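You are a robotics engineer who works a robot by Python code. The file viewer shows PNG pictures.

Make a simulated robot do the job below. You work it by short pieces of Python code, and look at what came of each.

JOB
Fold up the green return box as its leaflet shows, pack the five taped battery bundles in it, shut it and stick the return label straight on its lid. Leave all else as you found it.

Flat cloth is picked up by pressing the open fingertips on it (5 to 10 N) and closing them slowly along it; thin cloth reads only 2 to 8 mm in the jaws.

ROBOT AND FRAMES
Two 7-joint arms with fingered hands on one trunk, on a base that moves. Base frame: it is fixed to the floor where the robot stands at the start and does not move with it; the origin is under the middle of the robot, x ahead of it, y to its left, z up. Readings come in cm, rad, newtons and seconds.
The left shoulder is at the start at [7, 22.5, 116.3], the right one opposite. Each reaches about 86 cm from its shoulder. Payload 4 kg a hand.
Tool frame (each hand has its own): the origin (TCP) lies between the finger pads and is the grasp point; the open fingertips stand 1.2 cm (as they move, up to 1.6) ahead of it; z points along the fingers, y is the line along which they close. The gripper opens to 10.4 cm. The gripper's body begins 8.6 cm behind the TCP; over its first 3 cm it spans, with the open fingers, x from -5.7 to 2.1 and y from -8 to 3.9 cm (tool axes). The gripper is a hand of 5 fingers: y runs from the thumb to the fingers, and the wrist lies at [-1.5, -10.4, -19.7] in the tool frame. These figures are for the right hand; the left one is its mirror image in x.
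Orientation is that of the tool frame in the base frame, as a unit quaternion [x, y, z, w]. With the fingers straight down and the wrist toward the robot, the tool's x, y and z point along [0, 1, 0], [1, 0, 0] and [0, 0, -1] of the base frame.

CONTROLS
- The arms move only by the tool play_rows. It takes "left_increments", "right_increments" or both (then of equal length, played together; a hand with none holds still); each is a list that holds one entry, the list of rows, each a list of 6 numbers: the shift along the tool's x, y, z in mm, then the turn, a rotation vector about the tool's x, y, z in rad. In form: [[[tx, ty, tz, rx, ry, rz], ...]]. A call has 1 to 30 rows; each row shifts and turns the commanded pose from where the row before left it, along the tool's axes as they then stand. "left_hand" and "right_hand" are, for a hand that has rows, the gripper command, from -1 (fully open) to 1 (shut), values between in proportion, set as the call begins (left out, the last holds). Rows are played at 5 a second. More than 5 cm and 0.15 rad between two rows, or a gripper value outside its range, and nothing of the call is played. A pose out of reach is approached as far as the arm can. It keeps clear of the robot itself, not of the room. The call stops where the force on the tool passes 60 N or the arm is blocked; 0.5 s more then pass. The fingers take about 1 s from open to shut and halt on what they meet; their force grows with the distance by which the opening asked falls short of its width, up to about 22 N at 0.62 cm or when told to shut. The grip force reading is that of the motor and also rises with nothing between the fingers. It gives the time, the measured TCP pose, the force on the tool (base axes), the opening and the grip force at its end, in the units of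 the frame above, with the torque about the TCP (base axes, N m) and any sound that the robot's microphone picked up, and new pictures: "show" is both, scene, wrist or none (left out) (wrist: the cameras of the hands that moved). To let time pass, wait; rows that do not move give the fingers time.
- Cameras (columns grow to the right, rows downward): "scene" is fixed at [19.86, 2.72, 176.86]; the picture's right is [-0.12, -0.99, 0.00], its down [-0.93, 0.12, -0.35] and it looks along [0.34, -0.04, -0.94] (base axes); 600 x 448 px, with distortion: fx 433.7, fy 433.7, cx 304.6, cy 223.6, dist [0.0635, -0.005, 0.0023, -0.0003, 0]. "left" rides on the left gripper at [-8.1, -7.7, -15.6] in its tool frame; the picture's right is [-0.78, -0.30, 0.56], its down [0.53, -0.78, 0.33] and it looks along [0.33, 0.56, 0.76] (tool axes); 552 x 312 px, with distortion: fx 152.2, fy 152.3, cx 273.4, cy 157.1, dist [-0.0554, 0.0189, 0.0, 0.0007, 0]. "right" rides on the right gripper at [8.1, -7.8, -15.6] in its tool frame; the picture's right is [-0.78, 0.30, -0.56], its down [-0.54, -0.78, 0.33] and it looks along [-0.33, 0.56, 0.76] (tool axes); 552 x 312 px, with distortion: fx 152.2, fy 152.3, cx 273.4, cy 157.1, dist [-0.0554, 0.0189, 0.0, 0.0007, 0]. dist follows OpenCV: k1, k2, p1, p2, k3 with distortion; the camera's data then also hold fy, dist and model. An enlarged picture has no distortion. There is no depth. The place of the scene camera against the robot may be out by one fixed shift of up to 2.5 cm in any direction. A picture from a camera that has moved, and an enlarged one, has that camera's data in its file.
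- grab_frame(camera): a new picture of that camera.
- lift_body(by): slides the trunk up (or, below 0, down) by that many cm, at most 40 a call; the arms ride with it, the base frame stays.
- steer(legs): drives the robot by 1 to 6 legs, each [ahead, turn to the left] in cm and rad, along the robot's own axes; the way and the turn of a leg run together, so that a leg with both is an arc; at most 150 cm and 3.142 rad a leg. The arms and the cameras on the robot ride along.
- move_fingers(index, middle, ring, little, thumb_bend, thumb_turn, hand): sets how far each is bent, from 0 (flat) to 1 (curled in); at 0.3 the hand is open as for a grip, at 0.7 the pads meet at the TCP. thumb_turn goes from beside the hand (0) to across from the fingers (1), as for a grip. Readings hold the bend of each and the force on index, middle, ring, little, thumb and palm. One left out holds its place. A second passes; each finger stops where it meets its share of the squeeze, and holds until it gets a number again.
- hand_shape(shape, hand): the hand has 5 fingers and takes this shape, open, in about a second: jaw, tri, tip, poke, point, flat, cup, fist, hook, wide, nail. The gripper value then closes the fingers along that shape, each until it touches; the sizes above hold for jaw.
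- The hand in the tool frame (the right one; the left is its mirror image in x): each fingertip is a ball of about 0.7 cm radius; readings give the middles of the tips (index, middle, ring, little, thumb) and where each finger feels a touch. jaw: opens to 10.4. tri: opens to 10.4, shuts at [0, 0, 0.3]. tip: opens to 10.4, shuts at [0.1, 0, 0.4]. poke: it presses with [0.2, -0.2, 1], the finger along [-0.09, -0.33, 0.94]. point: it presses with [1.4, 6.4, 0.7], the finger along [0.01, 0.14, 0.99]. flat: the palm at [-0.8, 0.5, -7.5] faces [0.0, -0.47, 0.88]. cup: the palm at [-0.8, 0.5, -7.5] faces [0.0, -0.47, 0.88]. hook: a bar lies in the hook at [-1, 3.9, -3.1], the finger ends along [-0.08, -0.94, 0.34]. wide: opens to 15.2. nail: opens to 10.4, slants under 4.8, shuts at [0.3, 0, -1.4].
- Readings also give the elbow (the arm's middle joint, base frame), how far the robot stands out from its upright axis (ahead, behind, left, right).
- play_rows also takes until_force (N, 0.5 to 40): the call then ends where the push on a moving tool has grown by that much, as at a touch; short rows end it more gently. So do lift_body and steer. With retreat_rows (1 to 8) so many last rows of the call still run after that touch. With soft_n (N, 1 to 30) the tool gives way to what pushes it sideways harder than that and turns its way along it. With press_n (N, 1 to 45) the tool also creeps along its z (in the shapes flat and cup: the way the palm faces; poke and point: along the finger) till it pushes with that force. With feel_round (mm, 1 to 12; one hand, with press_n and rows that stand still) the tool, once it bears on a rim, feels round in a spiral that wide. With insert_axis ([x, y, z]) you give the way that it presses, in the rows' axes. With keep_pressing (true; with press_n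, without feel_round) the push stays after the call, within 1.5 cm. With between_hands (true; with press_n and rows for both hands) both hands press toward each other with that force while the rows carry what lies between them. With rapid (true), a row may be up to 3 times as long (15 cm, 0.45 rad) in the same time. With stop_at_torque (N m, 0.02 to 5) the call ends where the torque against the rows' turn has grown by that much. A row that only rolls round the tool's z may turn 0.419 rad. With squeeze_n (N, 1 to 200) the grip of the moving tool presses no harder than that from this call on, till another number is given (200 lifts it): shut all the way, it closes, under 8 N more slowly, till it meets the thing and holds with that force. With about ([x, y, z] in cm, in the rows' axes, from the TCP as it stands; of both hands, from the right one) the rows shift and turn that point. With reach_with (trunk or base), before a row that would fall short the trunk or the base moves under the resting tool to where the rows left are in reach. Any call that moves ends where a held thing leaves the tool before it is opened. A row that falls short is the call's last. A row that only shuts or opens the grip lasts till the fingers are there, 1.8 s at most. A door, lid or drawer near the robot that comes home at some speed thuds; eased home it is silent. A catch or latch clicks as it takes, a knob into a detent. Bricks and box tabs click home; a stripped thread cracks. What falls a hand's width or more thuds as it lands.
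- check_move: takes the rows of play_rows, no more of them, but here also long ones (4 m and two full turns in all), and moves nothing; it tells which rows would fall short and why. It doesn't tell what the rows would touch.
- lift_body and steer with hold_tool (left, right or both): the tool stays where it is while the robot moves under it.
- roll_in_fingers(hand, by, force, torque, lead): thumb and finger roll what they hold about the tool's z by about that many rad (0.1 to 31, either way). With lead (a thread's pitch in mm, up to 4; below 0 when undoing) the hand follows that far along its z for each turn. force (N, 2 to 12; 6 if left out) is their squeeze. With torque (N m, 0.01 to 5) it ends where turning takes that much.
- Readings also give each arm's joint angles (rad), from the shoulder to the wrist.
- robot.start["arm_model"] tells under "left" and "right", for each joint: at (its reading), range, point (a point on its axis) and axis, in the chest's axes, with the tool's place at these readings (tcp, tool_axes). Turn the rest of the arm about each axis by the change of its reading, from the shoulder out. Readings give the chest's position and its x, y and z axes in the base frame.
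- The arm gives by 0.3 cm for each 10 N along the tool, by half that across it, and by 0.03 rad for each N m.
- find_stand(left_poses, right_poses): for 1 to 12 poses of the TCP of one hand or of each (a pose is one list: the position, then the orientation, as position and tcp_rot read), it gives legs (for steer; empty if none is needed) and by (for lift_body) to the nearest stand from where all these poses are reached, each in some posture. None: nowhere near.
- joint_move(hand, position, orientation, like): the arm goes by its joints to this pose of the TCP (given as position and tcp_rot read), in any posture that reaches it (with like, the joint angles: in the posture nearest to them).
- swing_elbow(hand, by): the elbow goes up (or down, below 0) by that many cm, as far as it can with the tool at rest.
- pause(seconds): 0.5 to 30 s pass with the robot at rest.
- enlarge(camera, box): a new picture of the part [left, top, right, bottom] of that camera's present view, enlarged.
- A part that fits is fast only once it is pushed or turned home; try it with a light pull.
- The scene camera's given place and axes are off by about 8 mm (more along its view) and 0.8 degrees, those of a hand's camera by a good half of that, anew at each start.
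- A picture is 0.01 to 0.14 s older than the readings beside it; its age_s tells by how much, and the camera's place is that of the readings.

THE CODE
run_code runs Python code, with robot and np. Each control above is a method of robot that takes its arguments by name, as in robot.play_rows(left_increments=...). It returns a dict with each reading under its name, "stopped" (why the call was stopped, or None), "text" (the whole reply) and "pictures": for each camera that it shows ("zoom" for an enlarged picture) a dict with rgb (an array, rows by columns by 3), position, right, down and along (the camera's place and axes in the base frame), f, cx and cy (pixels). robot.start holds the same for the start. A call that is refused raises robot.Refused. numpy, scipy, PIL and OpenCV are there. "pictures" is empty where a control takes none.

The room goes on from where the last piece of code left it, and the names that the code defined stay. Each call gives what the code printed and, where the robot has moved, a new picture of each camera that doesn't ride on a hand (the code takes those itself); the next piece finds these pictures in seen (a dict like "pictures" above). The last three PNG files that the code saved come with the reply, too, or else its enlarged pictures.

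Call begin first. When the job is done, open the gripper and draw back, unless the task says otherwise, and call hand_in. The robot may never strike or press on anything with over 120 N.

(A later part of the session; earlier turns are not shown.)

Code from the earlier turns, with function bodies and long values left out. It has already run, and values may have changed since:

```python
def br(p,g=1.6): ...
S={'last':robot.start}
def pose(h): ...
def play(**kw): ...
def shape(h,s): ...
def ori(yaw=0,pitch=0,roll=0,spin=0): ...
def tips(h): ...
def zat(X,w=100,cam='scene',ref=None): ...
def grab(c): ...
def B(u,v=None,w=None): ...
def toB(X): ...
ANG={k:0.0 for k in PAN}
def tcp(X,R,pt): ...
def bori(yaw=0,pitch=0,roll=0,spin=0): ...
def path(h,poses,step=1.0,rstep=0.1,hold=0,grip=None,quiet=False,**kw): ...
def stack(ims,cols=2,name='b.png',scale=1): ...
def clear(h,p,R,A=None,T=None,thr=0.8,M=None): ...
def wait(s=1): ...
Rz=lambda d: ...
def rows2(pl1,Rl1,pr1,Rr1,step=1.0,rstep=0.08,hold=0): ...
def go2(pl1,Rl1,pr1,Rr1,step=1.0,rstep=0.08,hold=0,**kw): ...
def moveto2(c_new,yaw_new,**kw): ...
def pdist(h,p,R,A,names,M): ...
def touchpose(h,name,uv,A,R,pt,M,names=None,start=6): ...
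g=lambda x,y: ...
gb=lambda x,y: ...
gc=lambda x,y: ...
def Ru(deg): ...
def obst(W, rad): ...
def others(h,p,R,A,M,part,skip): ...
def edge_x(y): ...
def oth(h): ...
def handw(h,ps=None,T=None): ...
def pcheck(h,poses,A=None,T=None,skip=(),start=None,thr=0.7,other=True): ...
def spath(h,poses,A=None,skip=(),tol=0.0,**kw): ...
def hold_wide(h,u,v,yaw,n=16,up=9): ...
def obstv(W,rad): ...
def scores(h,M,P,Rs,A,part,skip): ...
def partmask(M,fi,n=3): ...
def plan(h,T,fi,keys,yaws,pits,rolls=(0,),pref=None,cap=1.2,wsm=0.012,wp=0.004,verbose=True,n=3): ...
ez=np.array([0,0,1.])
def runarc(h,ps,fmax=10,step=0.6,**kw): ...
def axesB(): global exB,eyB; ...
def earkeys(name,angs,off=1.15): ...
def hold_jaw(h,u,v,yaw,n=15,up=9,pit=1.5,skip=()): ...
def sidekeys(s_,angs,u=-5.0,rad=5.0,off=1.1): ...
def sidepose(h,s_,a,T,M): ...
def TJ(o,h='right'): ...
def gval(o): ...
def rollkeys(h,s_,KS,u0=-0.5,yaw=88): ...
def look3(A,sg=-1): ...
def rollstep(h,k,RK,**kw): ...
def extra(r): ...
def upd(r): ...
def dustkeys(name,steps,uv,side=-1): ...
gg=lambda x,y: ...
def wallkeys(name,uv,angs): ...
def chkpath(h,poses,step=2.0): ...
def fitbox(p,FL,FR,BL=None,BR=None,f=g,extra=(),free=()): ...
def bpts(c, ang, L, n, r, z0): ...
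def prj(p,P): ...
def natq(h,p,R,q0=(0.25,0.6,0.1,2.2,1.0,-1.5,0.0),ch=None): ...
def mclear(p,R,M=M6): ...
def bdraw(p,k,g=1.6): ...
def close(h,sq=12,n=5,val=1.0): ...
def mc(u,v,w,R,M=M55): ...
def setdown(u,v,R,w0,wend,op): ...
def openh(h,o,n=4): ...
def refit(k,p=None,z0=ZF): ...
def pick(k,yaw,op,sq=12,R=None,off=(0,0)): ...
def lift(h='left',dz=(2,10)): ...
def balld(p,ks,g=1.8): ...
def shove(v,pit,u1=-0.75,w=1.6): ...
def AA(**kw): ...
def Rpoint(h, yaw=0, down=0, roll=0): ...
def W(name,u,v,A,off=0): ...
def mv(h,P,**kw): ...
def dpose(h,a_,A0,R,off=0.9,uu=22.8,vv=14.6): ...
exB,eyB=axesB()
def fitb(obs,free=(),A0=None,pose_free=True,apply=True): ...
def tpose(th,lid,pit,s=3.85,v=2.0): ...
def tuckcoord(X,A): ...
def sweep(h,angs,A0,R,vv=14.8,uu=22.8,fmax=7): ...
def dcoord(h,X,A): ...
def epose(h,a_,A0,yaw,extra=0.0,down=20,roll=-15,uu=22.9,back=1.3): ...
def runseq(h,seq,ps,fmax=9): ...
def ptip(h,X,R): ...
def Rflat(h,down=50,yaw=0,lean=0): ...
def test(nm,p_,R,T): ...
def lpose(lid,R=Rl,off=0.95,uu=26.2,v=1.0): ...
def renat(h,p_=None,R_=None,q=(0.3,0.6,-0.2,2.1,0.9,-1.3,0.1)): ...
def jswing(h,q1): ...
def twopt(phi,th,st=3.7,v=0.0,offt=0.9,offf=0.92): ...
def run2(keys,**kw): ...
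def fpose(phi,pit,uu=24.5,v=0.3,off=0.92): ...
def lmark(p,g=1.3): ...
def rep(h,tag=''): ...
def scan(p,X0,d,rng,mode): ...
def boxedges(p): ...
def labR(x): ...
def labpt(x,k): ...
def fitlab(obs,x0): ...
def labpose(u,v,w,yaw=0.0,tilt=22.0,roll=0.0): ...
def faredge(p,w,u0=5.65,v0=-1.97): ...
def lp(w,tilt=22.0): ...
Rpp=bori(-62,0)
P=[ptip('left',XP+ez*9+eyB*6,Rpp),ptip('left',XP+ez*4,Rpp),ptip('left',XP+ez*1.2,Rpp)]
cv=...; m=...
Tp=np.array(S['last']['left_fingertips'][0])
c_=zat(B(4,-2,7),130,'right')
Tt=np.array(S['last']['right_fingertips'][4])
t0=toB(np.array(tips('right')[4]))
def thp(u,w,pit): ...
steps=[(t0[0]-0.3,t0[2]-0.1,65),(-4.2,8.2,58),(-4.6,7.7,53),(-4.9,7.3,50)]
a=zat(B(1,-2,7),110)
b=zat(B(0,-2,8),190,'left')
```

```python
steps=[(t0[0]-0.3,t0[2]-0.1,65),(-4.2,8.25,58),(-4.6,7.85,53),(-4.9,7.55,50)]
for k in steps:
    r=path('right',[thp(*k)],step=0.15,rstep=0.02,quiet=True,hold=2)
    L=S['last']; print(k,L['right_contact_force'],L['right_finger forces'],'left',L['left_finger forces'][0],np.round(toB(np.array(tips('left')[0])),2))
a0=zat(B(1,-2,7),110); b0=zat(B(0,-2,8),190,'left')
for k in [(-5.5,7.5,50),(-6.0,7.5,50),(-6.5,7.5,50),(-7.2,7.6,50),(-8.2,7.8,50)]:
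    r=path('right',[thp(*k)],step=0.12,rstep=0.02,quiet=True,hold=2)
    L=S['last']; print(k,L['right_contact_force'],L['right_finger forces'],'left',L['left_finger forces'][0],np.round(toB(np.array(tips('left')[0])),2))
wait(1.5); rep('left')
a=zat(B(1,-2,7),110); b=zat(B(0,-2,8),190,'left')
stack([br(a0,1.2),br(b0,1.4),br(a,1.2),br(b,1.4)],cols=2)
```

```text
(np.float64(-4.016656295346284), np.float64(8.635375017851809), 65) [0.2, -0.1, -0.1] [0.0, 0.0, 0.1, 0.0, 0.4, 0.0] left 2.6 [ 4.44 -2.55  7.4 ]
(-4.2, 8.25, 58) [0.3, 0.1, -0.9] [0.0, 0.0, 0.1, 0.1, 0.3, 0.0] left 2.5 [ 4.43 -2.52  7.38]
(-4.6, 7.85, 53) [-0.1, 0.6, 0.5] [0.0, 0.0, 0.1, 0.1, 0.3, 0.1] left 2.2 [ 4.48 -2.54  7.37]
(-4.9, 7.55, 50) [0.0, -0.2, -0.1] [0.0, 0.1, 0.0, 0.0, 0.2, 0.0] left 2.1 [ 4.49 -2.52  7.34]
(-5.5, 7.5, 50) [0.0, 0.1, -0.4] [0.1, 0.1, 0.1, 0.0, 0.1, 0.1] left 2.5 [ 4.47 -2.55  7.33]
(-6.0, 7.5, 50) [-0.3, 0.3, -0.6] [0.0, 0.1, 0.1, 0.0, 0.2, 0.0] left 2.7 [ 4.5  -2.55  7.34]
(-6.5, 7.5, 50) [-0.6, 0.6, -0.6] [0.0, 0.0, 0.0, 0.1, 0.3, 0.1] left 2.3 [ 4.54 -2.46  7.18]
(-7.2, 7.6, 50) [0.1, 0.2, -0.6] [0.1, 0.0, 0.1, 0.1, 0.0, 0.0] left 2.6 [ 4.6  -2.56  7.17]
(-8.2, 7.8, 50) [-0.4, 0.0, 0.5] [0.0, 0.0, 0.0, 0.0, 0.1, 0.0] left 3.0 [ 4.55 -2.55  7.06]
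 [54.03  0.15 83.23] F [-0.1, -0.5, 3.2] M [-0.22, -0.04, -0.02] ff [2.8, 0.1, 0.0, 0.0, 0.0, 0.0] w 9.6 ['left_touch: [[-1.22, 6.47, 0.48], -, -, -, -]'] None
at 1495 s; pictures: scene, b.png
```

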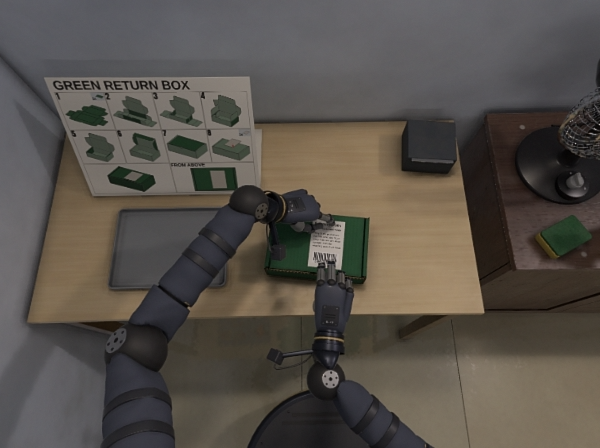

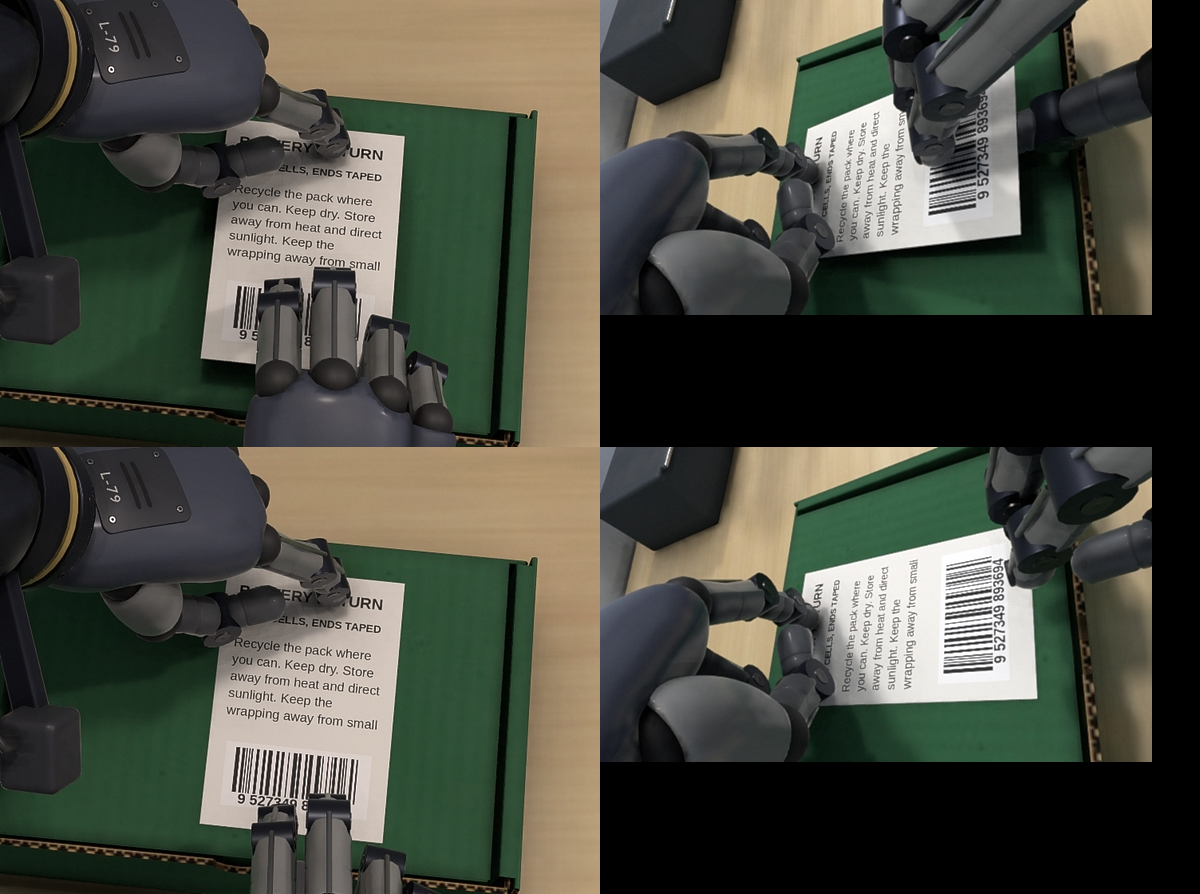

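```python
p_,R_=pose('right')
mv('right',[(p_-exB*2+ez*3,R_),(B(-9,-9,13),bori(10,30))],step=1.5)
def labmeasure(p,left=True):
    def wz(u): return 6.43-(7.25-u)*0.022
    out={}
    for nm,v0,ur in (('right',-5.75,(-5,5)),('left',1.8,(-5,5 if left else 1.0))):
        us=np.linspace(*ur,14); c=np.polyfit(us,[v0+scan(p,B(u,v0,wz(u)),eyB,0.6,'red') for u in us],1); out[nm]=(c[1],np.degrees(np.arctan(c[0])))
    for nm,u0,vr in (('near',-5.6,(-5.2,1.3)),('far',5.65,(-5.3,1.3 if left else -3.8))):
        vs=np.linspace(*vr,14); c=np.polyfit(vs+1.97,[u0+scan(p,B(u0,v,wz(u0)),exB,0.55,'red') for v in vs],1); out[nm]=(c[1],-np.degrees(np.arctan(c[0])))
    print({k:np.round(v,2).tolist() for k,v in out.items()})
    us=np.linspace(-5.5,6,12); c=np.polyfit(us,[-10.43+scan(p,B(u,-10.43,6.5),eyB,0.7,'dark') for u in us],1); print('box right gap',round(c[1],2),round(np.degrees(np.arctan(c[0])),2))
a=zat(B(0,-2,6.4),110); labmeasure(a,False)
stack([br(a,1.2)],cols=1)
rep('left')
```

```text
r pB [-9.1  -9.06 12.97] F [0.3, -0.7, 0.5] w 1.14 ff [0.0, 0.0, 0.1, 0.1, 0.1, 0.0] mg 0.28 
{'right': [-5.84, -0.49], 'left': [1.77, -0.46], 'near': [-5.7, -0.54], 'far': [5.7, -0.62]}
box right gap -10.4 -0.76
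 [54.03  0.16 83.25] F [-0.5, 0.2, 3.5] M [-0.25, -0.03, 0.01] ff [2.9, 0.0, 0.1, 0.1, 0.0, 0.0] w 0.0 ['left_touch: [[-1.26, 6.38, 0.54], -, -, -, -]'] None
at 1497 s; pictures: scene, b.png
```

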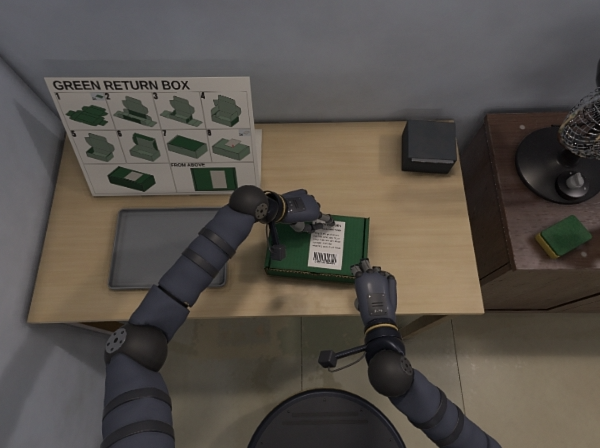

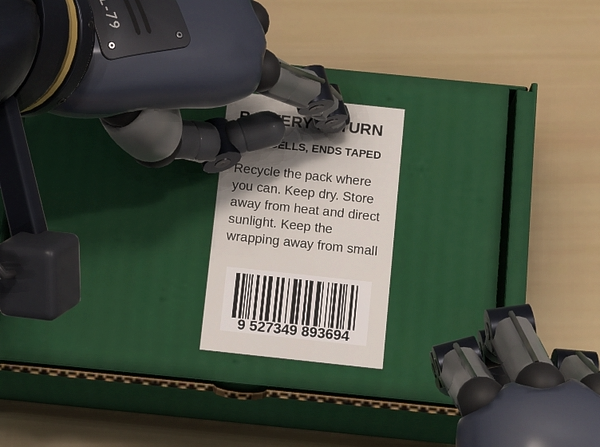

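```python
shape('right','point'); TpR=np.array(S['last']['right_fingertips'][0]); print(TpR,S['last']['right_joint angles'])
Rq=bori(20,8)
def wz(u): return 6.43-(7.25-u)*0.022
def ppose(h,u,v,dz,R): 
    T=np.array(S['last'][h+'_fingertips'][0]); return (tcp(B(u,v,wz(u)+0.72+dz),R,T),R)
spots=[(-4.3,-2),(-4.4,-4.7),(-4.4,0.7),(-1.0,-2)]
P=[ppose('right',-6,-6,6,Rq)]+[ppose('right',u,v,1.0,Rq) for u,v in spots]
print(chkpath('right',P),pcheck('right',P,thr=2.0))
```

```text
[ 1.56  6.67 -0.16] [0.065, 0.264, -0.752, 2.194, 2.581, 1.183, -2.356]
right hand would fall short: row 3 (row 3: joint 5, 7 at its end (1 is at the shoulder); short by 0.9 cm and 0.122 rad; another posture of the arm reaches the last pose; with reach_with the robot looks for a place from which the rows are in reach) {'idx-lid': 0.7}
at 1499 s; pictures: scene
```

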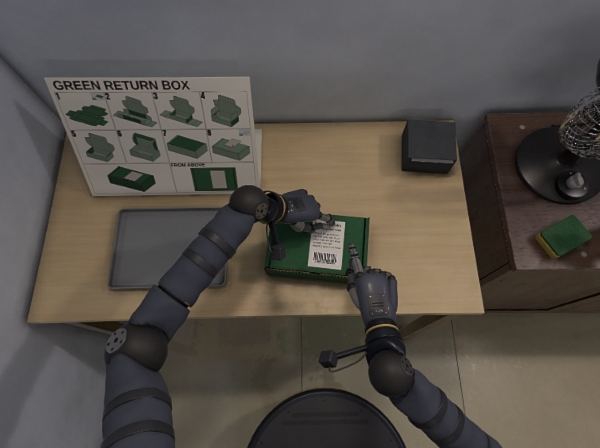

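```python
for yw,pt in ((0,18),(-10,18),(0,22),(-15,14)):
    Rq=bori(yw,pt)
    P=[ppose('right',-6,-6,6,Rq)]+[ppose('right',u,v,-0.3,Rq) for u,v in spots]
    print(yw,pt,str(chkpath('right',P))[:120],pcheck('right',P,thr=1.2))
```

```text
0 18 every row is in reach {'idx-lid': -0.6, 'thumb-front': 0.3, 'thumb-lid': 0.4, 'thumb-tuck': 0.5, 'mid-front': 0.2, 'mid-lid': 0.2, 'mid-tuck': 0.3, 'ring-front': 0.6, 'ring-lid': 0.8, 'ring-tuck': 0.9}
-10 18 every row is in reach {'idx-lid': -0.6, 'thumb-front': 0.3, 'thumb-lid': 0.4, 'thumb-tuck': 0.5, 'mid-front': 0.2, 'mid-lid': 0.3, 'mid-tuck': 0.4, 'ring-front': 0.8, 'ring-lid': 1.1, 'ring-tuck': 1.1}
0 22 every row is in reach {'idx-lid': -0.6, 'thumb-front': -0.1, 'thumb-lid': -0.0, 'thumb-tuck': 0.1, 'mid-front': -0.3, 'ring-front': 0.2, 'mid-lid': -0.2, 'mid-tuck': -0.1, 'ring-lid': 0.4, 'ring-tuck': 0.5}
-15 14 every row is in reach {'idx-lid': -0.6, 'thumb-front': 0.7, 'thumb-lid': 0.8, 'thumb-tuck': 0.9, 'mid-front': 0.6, 'mid-lid': 0.7, 'mid-tuck': 0.8}
at 1499 s; pictures: scene
```

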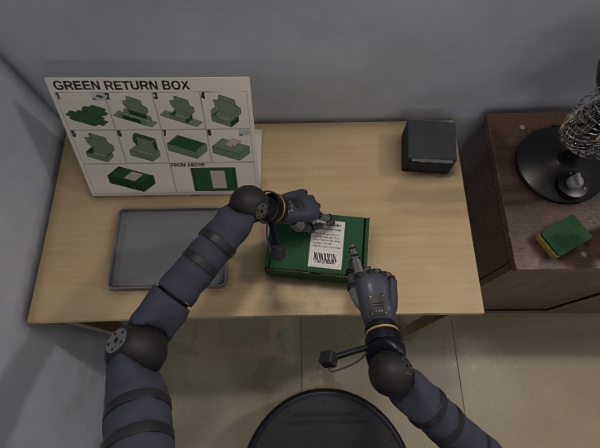

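```python
Rq=bori(-12,13)
def dab(h,u,v,R,n=9,hold=1.0):
    path(h,[ppose(h,u,v,1.0,R)],step=1.0,quiet=True)
    r=path(h,[ppose(h,u,v,-1.0,R)],step=0.1,quiet=True,until_force=n)
    wait(hold); L=S['last']
    print((u,v),'F',L[h+'_contact_force'],'ff',L[h+'_finger forces'],'tip',np.round(toB(np.array(tips(h)[0])),2),bool(r['stopped']))
    p_,R_=pose(h); path(h,[(p_+ez*1.6,R_)],step=0.5,quiet=True)
mv('right',[ppose('right',-6,-6,6,Rq),ppose('right',-1.0,-2,2,Rq)],step=1.5)
for u,v in [(-0.5,-2),(-4.2,-2)]: dab('right',u,v,Rq)
rep('left')
a=zat(B(0,-2,6.4),130)
stack([br(a,1.2)],cols=1)
```

```text
r pB [-7.94 -1.93  7.09] F [0.6, 0.2, 1.0] w 9.61 ff [0.1, 0.0, 0.0, 0.1, 0.1, 0.1] mg 0.26 
(-0.5, -2) F [-0.8, -0.2, 5.3] ff [5.1, 0.0, 0.1, 0.0, 0.1, 0.1] tip [-0.41 -1.95  6.74] True
(-4.2, -2) F [1.5, -1.9, 8.2] ff [8.6, 0.0, 0.0, 0.0, 0.1, 0.0] tip [-4.11 -2.02  6.71] False
 [54.08  0.19 83.18] F [-1.0, 0.4, 2.9] M [-0.16, -0.01, -0.02] ff [2.8, 0.1, 0.1, 0.0, 0.2, 0.0] w 9.61 ['left_touch: [[-1.28, 6.51, 0.5], -, -, -, -]'] None
at 1517 s; pictures: scene, b.png
```

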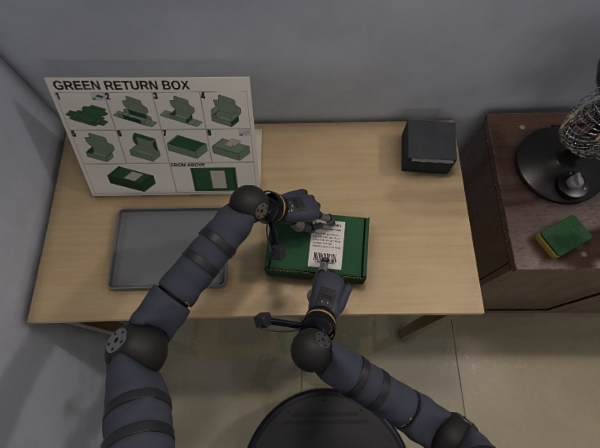

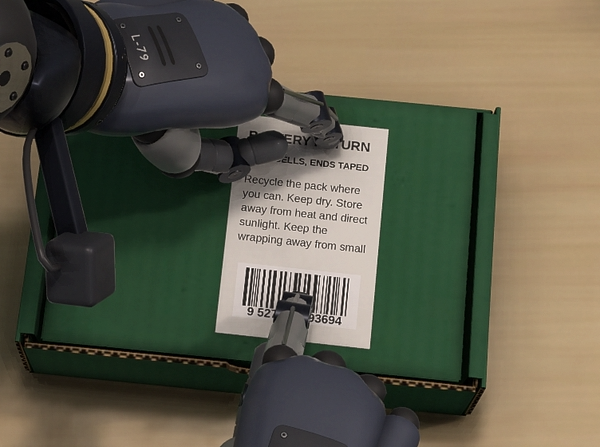

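```python
p_,R_=pose('right')
mv('right',[(p_+ez*4-exB*2,R_),(B(-10,-14,13),bori(0,28)),(B(-6,-25,14),bori(10,35))],step=2.0)
p_,R_=pose('left'); path('left',[(p_+ez*1.8,R_)],step=0.4)
Rg=bori(-55,-3)
TpL=np.array([-1.33,6.2,0.15])
def dab2(u,v,n=12):
    path('left',[(tcp(B(u,v,wz(u)+0.72+0.9),Rg,TpL),Rg)],step=1.0,quiet=True)
    path('left',[(tcp(B(u,v,wz(u)+0.72+0.05),Rg,TpL),Rg)],step=0.3,quiet=True)
    r=play(left_increments=[[[0]*6]*7],press_n=n)
    L=S['last']; print((u,v),'F',L['left_contact_force'],'ff',L['left_finger forces'],'tip',np.round(toB(np.array(tips('left')[0])),2),r['stopped'])
    p_,R_=pose('left'); path('left',[(p_+ez*1.4,R_)],step=0.5,quiet=True)
for u,v in [(0,-2),(2.3,-2),(4.6,-2),(4.6,0.8),(4.6,-4.8)]: dab2(u,v)
a=zat(B(0,-2,6.4),130)
stack([br(a,1.2)],cols=1)
```

```text
r pB [ -6.08 -24.91  13.93] F [-0.5, 0.6, 0.2] w 9.59 ff [0.1, 0.1, 0.0, 0.0, 0.1, 0.0] mg 0.15 
l pB [2.84 3.62 8.83] F [0.1, 0.3, 0.7] w 0.0 ff [0.0, 0.0, 0.0, 0.0, 0.0, 0.0] mg 0.79 
(0, -2) F [-1.4, 4.2, 11.0] ff [11.7, 0.0, 0.0, 0.0, 0.0, 0.0] tip [ 0.12 -2.32  6.97] None
(2.3, -2) F [-1.6, 4.2, 11.4] ff [11.4, 0.1, 0.0, 0.1, 0.1, 0.0] tip [ 2.43 -1.9   7.09] None
(4.6, -2) F [-1.8, 4.9, 13.0] ff [12.6, 0.1, 0.0, 0.1, 0.0, 0.0] tip [ 4.55 -2.23  6.96] None
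(4.6, 0.8) F [-1.8, 3.7, 12.7] ff [12.1, 0.0, 0.1, 0.1, 0.0, 0.1] tip [4.62 0.86 7.18] None
(4.6, -4.8) F [-2.5, 4.1, 10.6] ff [10.7, 0.1, 0.0, 0.0, 0.0, 0.1] tip [ 4.69 -4.95  7.07] None
at 1548 s; pictures: scene, b.png
```

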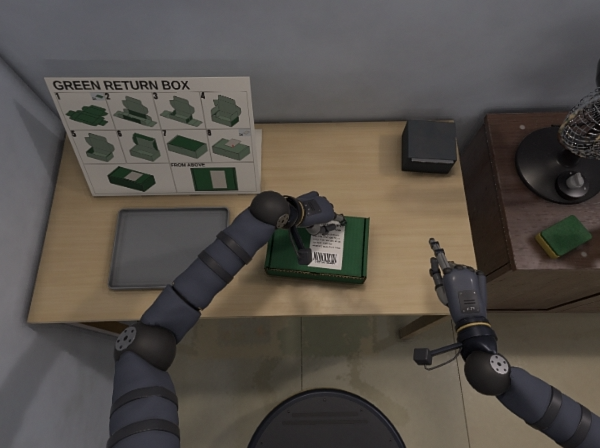

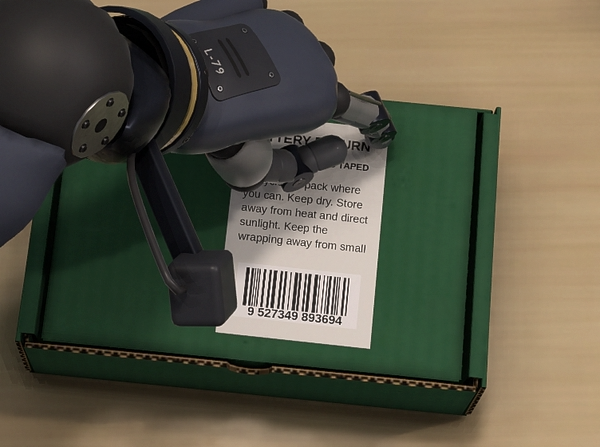

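```python
for u,v in [(2.3,-4.8),(0,-4.8),(-2.3,-4.8),(-4.6,-4.8),(-4.6,-2),(-2.3,-2),(-4.6,0.8),(-2.3,0.8),(0,0.8),(2.3,0.8)]: dab2(u,v)
p_,R_=pose('left')
mv('left',[(p_+ez*5,R_),(B(0,20,16),bori(-50,10))],step=2.0)
a=zat(B(0,0,6.4),125); labmeasure(a,True); E=boxedges(a)
b=zat(B(0,-1,6),170,'left'); c_=zat(B(0,-1,6),190,'right')
stack([br(a,1.2),br(b,1.3),br(c_,1.3)],cols=3)
```

```text
(2.3, -4.8) F [-2.5, 3.3, 10.8] ff [11.1, 0.1, 0.0, 0.0, 0.0, 0.1] tip [ 2.31 -5.07  7.04] None
(0, -4.8) F [-2.6, 4.8, 11.8] ff [11.1, 0.0, 0.0, 0.1, 0.0, 0.1] tip [ 0.07 -5.27  6.93] None
(-2.3, -4.8) F [-1.9, 3.3, 10.1] ff [10.2, 0.0, 0.1, 0.0, 0.1, 0.0] tip [-2.13 -4.9   6.95] None
(-4.6, -4.8) F [-2.2, 2.7, 11.3] ff [11.4, 0.1, 0.0, 0.1, 0.1, 0.1] tip [-4.38 -5.04  6.72] None
(-4.6, -2) F [-2.5, 3.7, 11.9] ff [11.5, 0.0, 0.0, 0.1, 0.0, 0.0] tip [-4.68 -2.22  6.83] None
(-2.3, -2) F [-2.2, 5.3, 9.9] ff [10.6, 0.1, 0.0, 0.0, 0.0, 0.1] tip [-2.11 -2.45  7.05] None
(-4.6, 0.8) F [-3.5, 4.5, 9.9] ff [10.7, 0.1, 0.1, 0.1, 0.1, 0.0] tip [-4.47  0.6   6.67] None
(-2.3, 0.8) F [-3.1, 4.1, 11.3] ff [11.3, 0.0, 0.1, 0.0, 0.1, 0.0] tip [-2.44  0.72  6.97] None
(0, 0.8) F [-3.3, 4.6, 11.3] ff [11.7, 0.1, 0.1, 0.1, 0.0, 0.0] tip [-0.03  0.59  6.99] None
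(2.3, 0.8) F [-1.6, 3.1, 10.2] ff [10.8, 0.0, 0.0, 0.0, 0.1, 0.0] tip [2.33 0.76 7.11] None
l pB [-0.02 20.07 16.14] F [-0.2, 0.7, -0.6] w 0.03 ff [0.0, 0.0, 0.0, 0.0, 0.0, 0.1] mg 0.92 
{'right': [-5.88, -0.47], 'left': [1.74, -0.52], 'near': [-5.67, -0.59], 'far': [5.75, -0.69]}
box right gap -10.48 -0.02
gapL offset 10.38 angle 0.15
gapR offset -10.48 angle -0.02
outL offset 11.42 angle -0.06
outR offset -11.49 angle 0.17
back offset 7.25 angle -0.02
at 1599 s; pictures: scene, b.png
```

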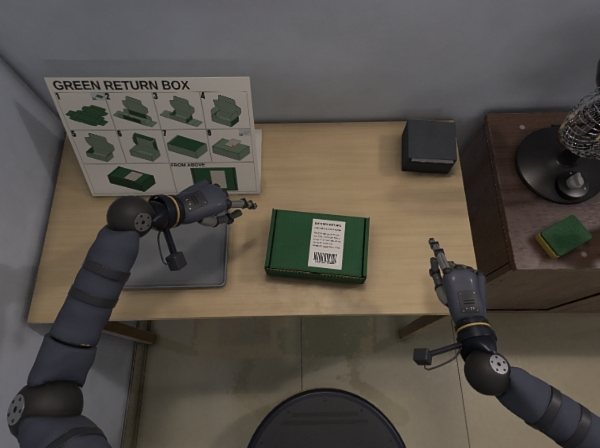

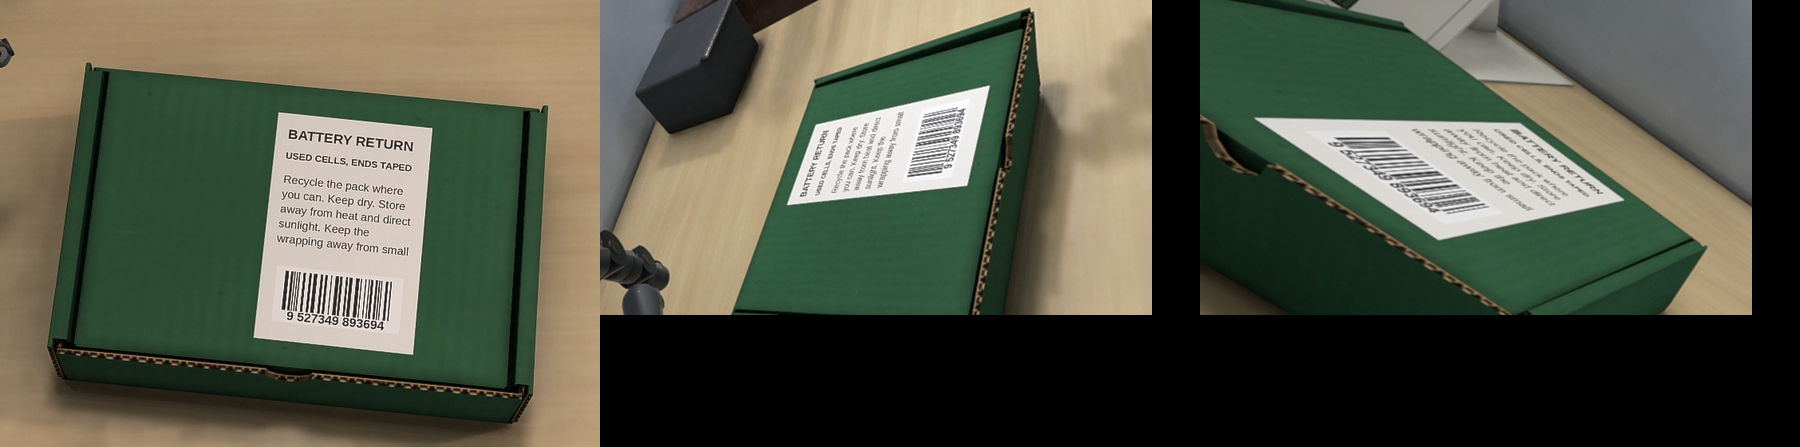

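```python
Rg=bori(-90,10)
P=[(tcp(B(0,0,14),Rg,TpL),Rg),(tcp(B(0,-2.6,wz(0)+0.72+1.0),Rg,TpL),Rg)]
mv('left',P,step=2.0)
path('left',[(tcp(B(0,-2.6,wz(0)+0.72+0.05),Rg,TpL),Rg)],step=0.3,quiet=True)
r=play(left_increments=[[[0]*6]*8],press_n=3); rep('left'); print(np.round(toB(np.array(tips('left')[0])),2))
d=pose('left')[1].inv().apply(eyB)*1.0   # mm per row
for i in range(3):
    r=play(left_increments=[[[float(d[0]),float(d[1]),float(d[2]),0,0,0]]*4],press_n=3); rep('left'); print(np.round(toB(np.array(tips('left')[0])),2))
p_,R_=pose('left')
path('left',[(p_+ez*2,R_)],step=0.5,quiet=True)
mv('left',[(p_+ez*6,R_),(B(0,20,16),bori(-50,10))],step=2.0)
a=zat(B(0,0,6.4),125); labmeasure(a,True); E=boxedges(a)
stack([br(a,1.2)],cols=1)
```

```text
l pB [1.21 3.41 6.83] F [-0.5, 0.3, 0.2] w 0.03 ff [0.1, 0.0, 0.0, 0.0, 0.0, 0.0] mg 0.67 
 [52.61  0.16 81.97] F [-0.1, 1.7, 2.9] M [-0.2, 0.1, 0.01] ff [3.6, 0.1, 0.0, 0.0, 0.0, 0.1] w 0.03 ['left_touch: [[-1.4, 6.25, 0.5], -, -, -, -]'] None
[ 0.02 -2.86  6.88]
 [52.66  0.49 81.93] F [-0.8, -2.3, 3.8] M [-0.15, 0.13, 0.03] ff [2.7, 0.1, 0.0, 0.0, 0.0, 0.1] w 0.03 ['left_touch: [[-1.26, 6.4, 0.37], -, -, -, -]'] None
[-0.02 -2.52  6.99]
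 [52.65  0.64 82.  ] F [-0.8, -1.8, 3.1] M [-0.22, 0.11, 0.02] ff [4.0, 0.0, 0.1, 0.0, 0.0, 0.0] w 0.03 ['left_touch: [[-1.34, 6.25, 0.44], -, -, -, -]'] None
[-0.08 -2.5   6.91]
 [52.79  1.09 81.98] F [-0.2, -1.7, 4.7] M [-0.24, 0.12, -0.01] ff [4.8, 0.0, 0.0, 0.0, 0.0, 0.0] w 0.03 ['left_touch: [[-1.47, 6.17, 0.47], -, -, -, -]'] None
[ 0.01 -1.92  6.96]
l pB [-0.02 20.12 16.11] F [-0.1, 0.7, 1.3] w 9.6 ff [0.0, 0.0, 0.1, 0.1, 0.0, 0.0] mg 0.90 
{'right': [-5.88, -0.49], 'left': [1.74, -0.51], 'near': [-5.67, -0.59], 'far': [5.74, -0.69]}
box right gap -10.48 -0.02
gapL offset 10.38 angle 0.15
gapR offset -10.48 angle -0.02
outL offset 11.42 angle -0.07
outR offset -11.49 angle 0.19
back offset 7.25 angle -0.02
at 1612 s; pictures: scene, b.png
```

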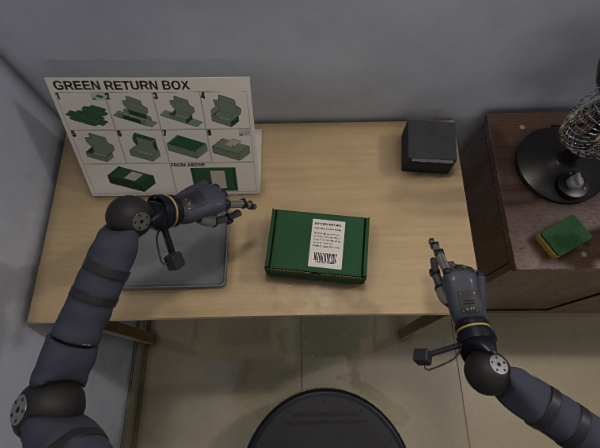

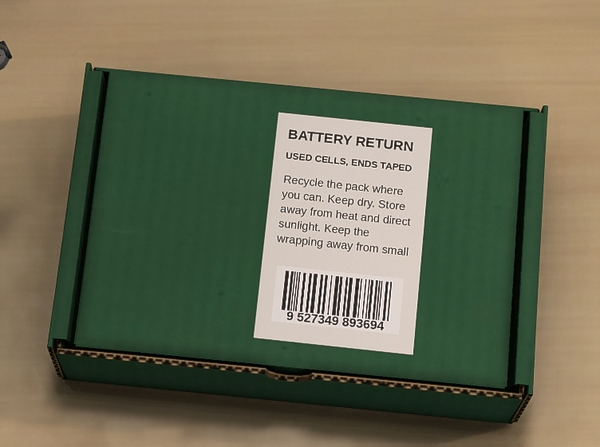

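```python
shape('left','flat'); Tf=np.array(S['last']['left_fingertips']); print(Tf)
Rf=bori(-90,3)
P=[(tcp(B(0,0,15),Rf,Tf[1]),Rf),(tcp(B(0,-2.6,wz(0)+0.75+1.0),Rf,Tf[1]),Rf)]
mv('left',P,step=2.0)
path('left',[(tcp(B(0,-2.6,wz(0)+0.75+0.1),Rf,Tf[1]),Rf)],step=0.3,quiet=True)
r=play(left_increments=[[[0]*6]*8],press_n=2); rep('left'); print(np.round(toB(np.array(tips('left')[1])),2))
d=pose('left')[1].inv().apply(eyB)*1.0
for i in range(2):
    r=play(left_increments=[[[float(d[0]),float(d[1]),float(d[2]),0,0,0]]*4+[[0]*6]*3],press_n=2); rep('left'); print(np.round(toB(np.array(tips('left')[1])),2))
p_,R_=pose('left')
path('left',[(p_+ez*2,R_)],step=0.5,quiet=True)
mv('left',[(p_+ez*7,R_),(B(0,24,17),bori(-50,10))],step=2.0)
a=zat(B(0,0,6.4),125); labmeasure(a,True); E=boxedges(a)
stack([br(a,1.2)],cols=1)
```

```text
[[-1.09  9.36 -2.13]
 [ 1.13  9.82 -1.23]
 [ 3.21  8.86 -1.62]
 [ 5.43  6.71 -2.81]
 [-4.16  5.59 -4.64]]
l pB [-1.05  7.19  6.19] F [0.6, 0.3, 0.1] w 0.0 ff [0.0, 0.0, 0.0, 0.0, 0.1, 0.0] mg 0.65 
 [50.93  4.8  80.97] F [0.5, -0.2, -0.3] M [-0.01, 0.02, 0.0] ff [0.0, 0.1, 0.0, 0.0, 0.1, 0.0] w 0.0 [] None
[-0.02 -3.04  7.25]
 [51.04  5.34 80.59] F [-0.3, 0.0, 0.6] M [-0.11, 0.0, -0.02] ff [0.0, 0.6, 0.4, 0.1, 0.1, 0.1] w 0.0 ['left_touch: [-, [1.12, 10.68, -1.36], [3.18, 9.49, -1.56], -, -]'] None
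[-0.13 -2.49  7.09]
 [51.09  5.76 80.62] F [-0.6, -0.5, 0.9] M [-0.13, -0.01, -0.03] ff [0.1, 1.1, 0.0, 0.0, 0.0, 0.0] w 0.0 ['left_touch: [-, [1.09, 10.62, -1.35], -, -, -]'] None
[-0.17 -2.07  7.12]
l pB [-0.01 24.08 16.85] F [0.1, 0.0, 0.8] w 0.0 ff [0.0, 0.1, 0.1, 0.1, 0.0, 0.0] mg 0.85 
{'right': [-5.88, -0.49], 'left': [1.74, -0.51], 'near': [-5.67, -0.59], 'far': [5.74, -0.69]}
box right gap -10.48 -0.02
gapL offset 10.38 angle 0.16
gapR offset -10.48 angle -0.02
outL offset 11.42 angle -0.07
outR offset -11.49 angle 0.18
back offset 7.25 angle -0.03
at 1627 s; pictures: scene, b.png
```

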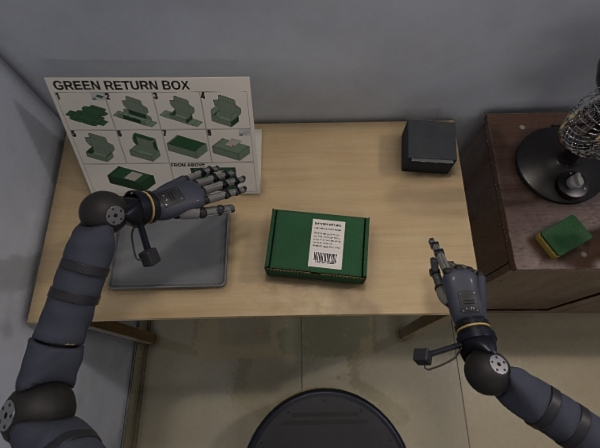

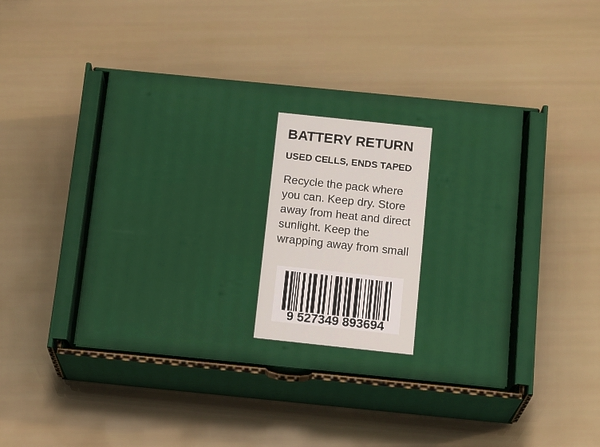

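```python
shape('left','jaw'); shape('right','jaw')
openh('left',10.4,4); openh('right',10.4,4)
mv('left',[(np.array([40,26,94.]),ori(-35,15))],step=2.5)
r=robot.steer(legs=[[-14,0]]); upd(r); print(r['stopped'],S['last']['robot x, y, heading'],S['last']['left_position'],S['last']['right_position'],S['last']['left_grip_width'],S['last']['right_grip_width'])
wait(20)
p=grab('scene'); p0=robot.start['pictures']['scene']
a=zat(B(0,0,6.4),125); labmeasure(a,True); E=boxedges(a)
b=zat(B(0,0,4),120,'left'); c_=zat(B(0,0,4),130,'right')
diff=np.clip(np.abs(p['rgb'].astype(int)-p0['rgb'].astype(int))*3,0,255).astype(np.uint8)
stack([p0['rgb'][:447],p['rgb'][:447],diff[:447],br(a,1.2),br(b,1.5),br(c_,1.5)],cols=3)
```

```text
open: w 9.92 ff [0.1, 0.1, 0.1, 0.0, 0.0, 0.1] F [0.2, 0.0, 0.3]
 open: w 9.58 ff [0.0, 0.0, 0.0, 0.0, 0.0, 0.0] F [-1.3, -0.8, -0.1]
l pB [-16.29  25.64  18.01] F [-0.1, -0.8, 0.4] w 9.92 ff [0.0, 0.1, 0.0, 0.0, 0.1, 0.0] mg 0.27 
None [-21.2, 1.5, -0.099] [26.0, 27.34, 94.17] [25.3, -24.53, 90.18] 9.92 9.58
{'right': [-5.88, -0.49], 'left': [1.74, -0.51], 'near': [-5.67, -0.56], 'far': [5.74, -0.67]}
box right gap -10.48 -0.02
gapL offset 10.38 angle 0.16
gapR offset -10.48 angle -0.02
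outL offset 11.43 angle -0.08
outR offset -11.49 angle 0.16
back offset 7.25 angle -0.02
at 1657 s; pictures: scene, b.png
```

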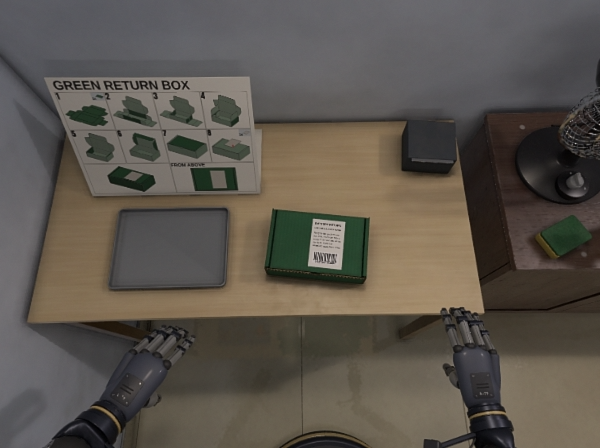

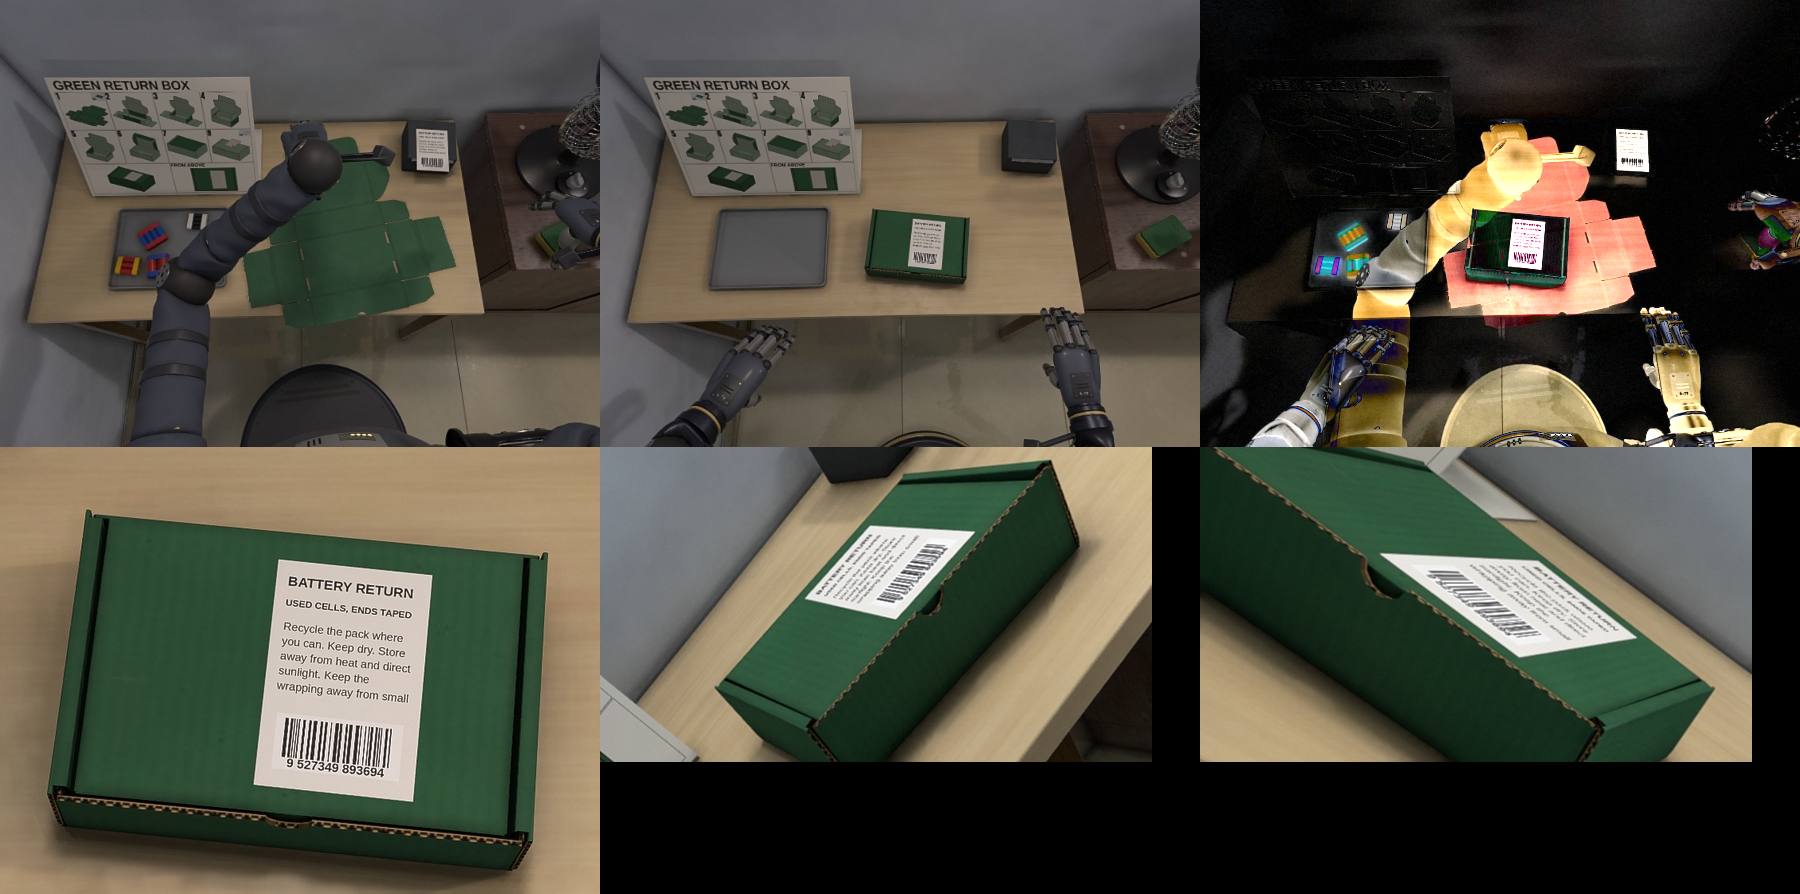

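Request:
hand_in()

```text
Handed in.
```

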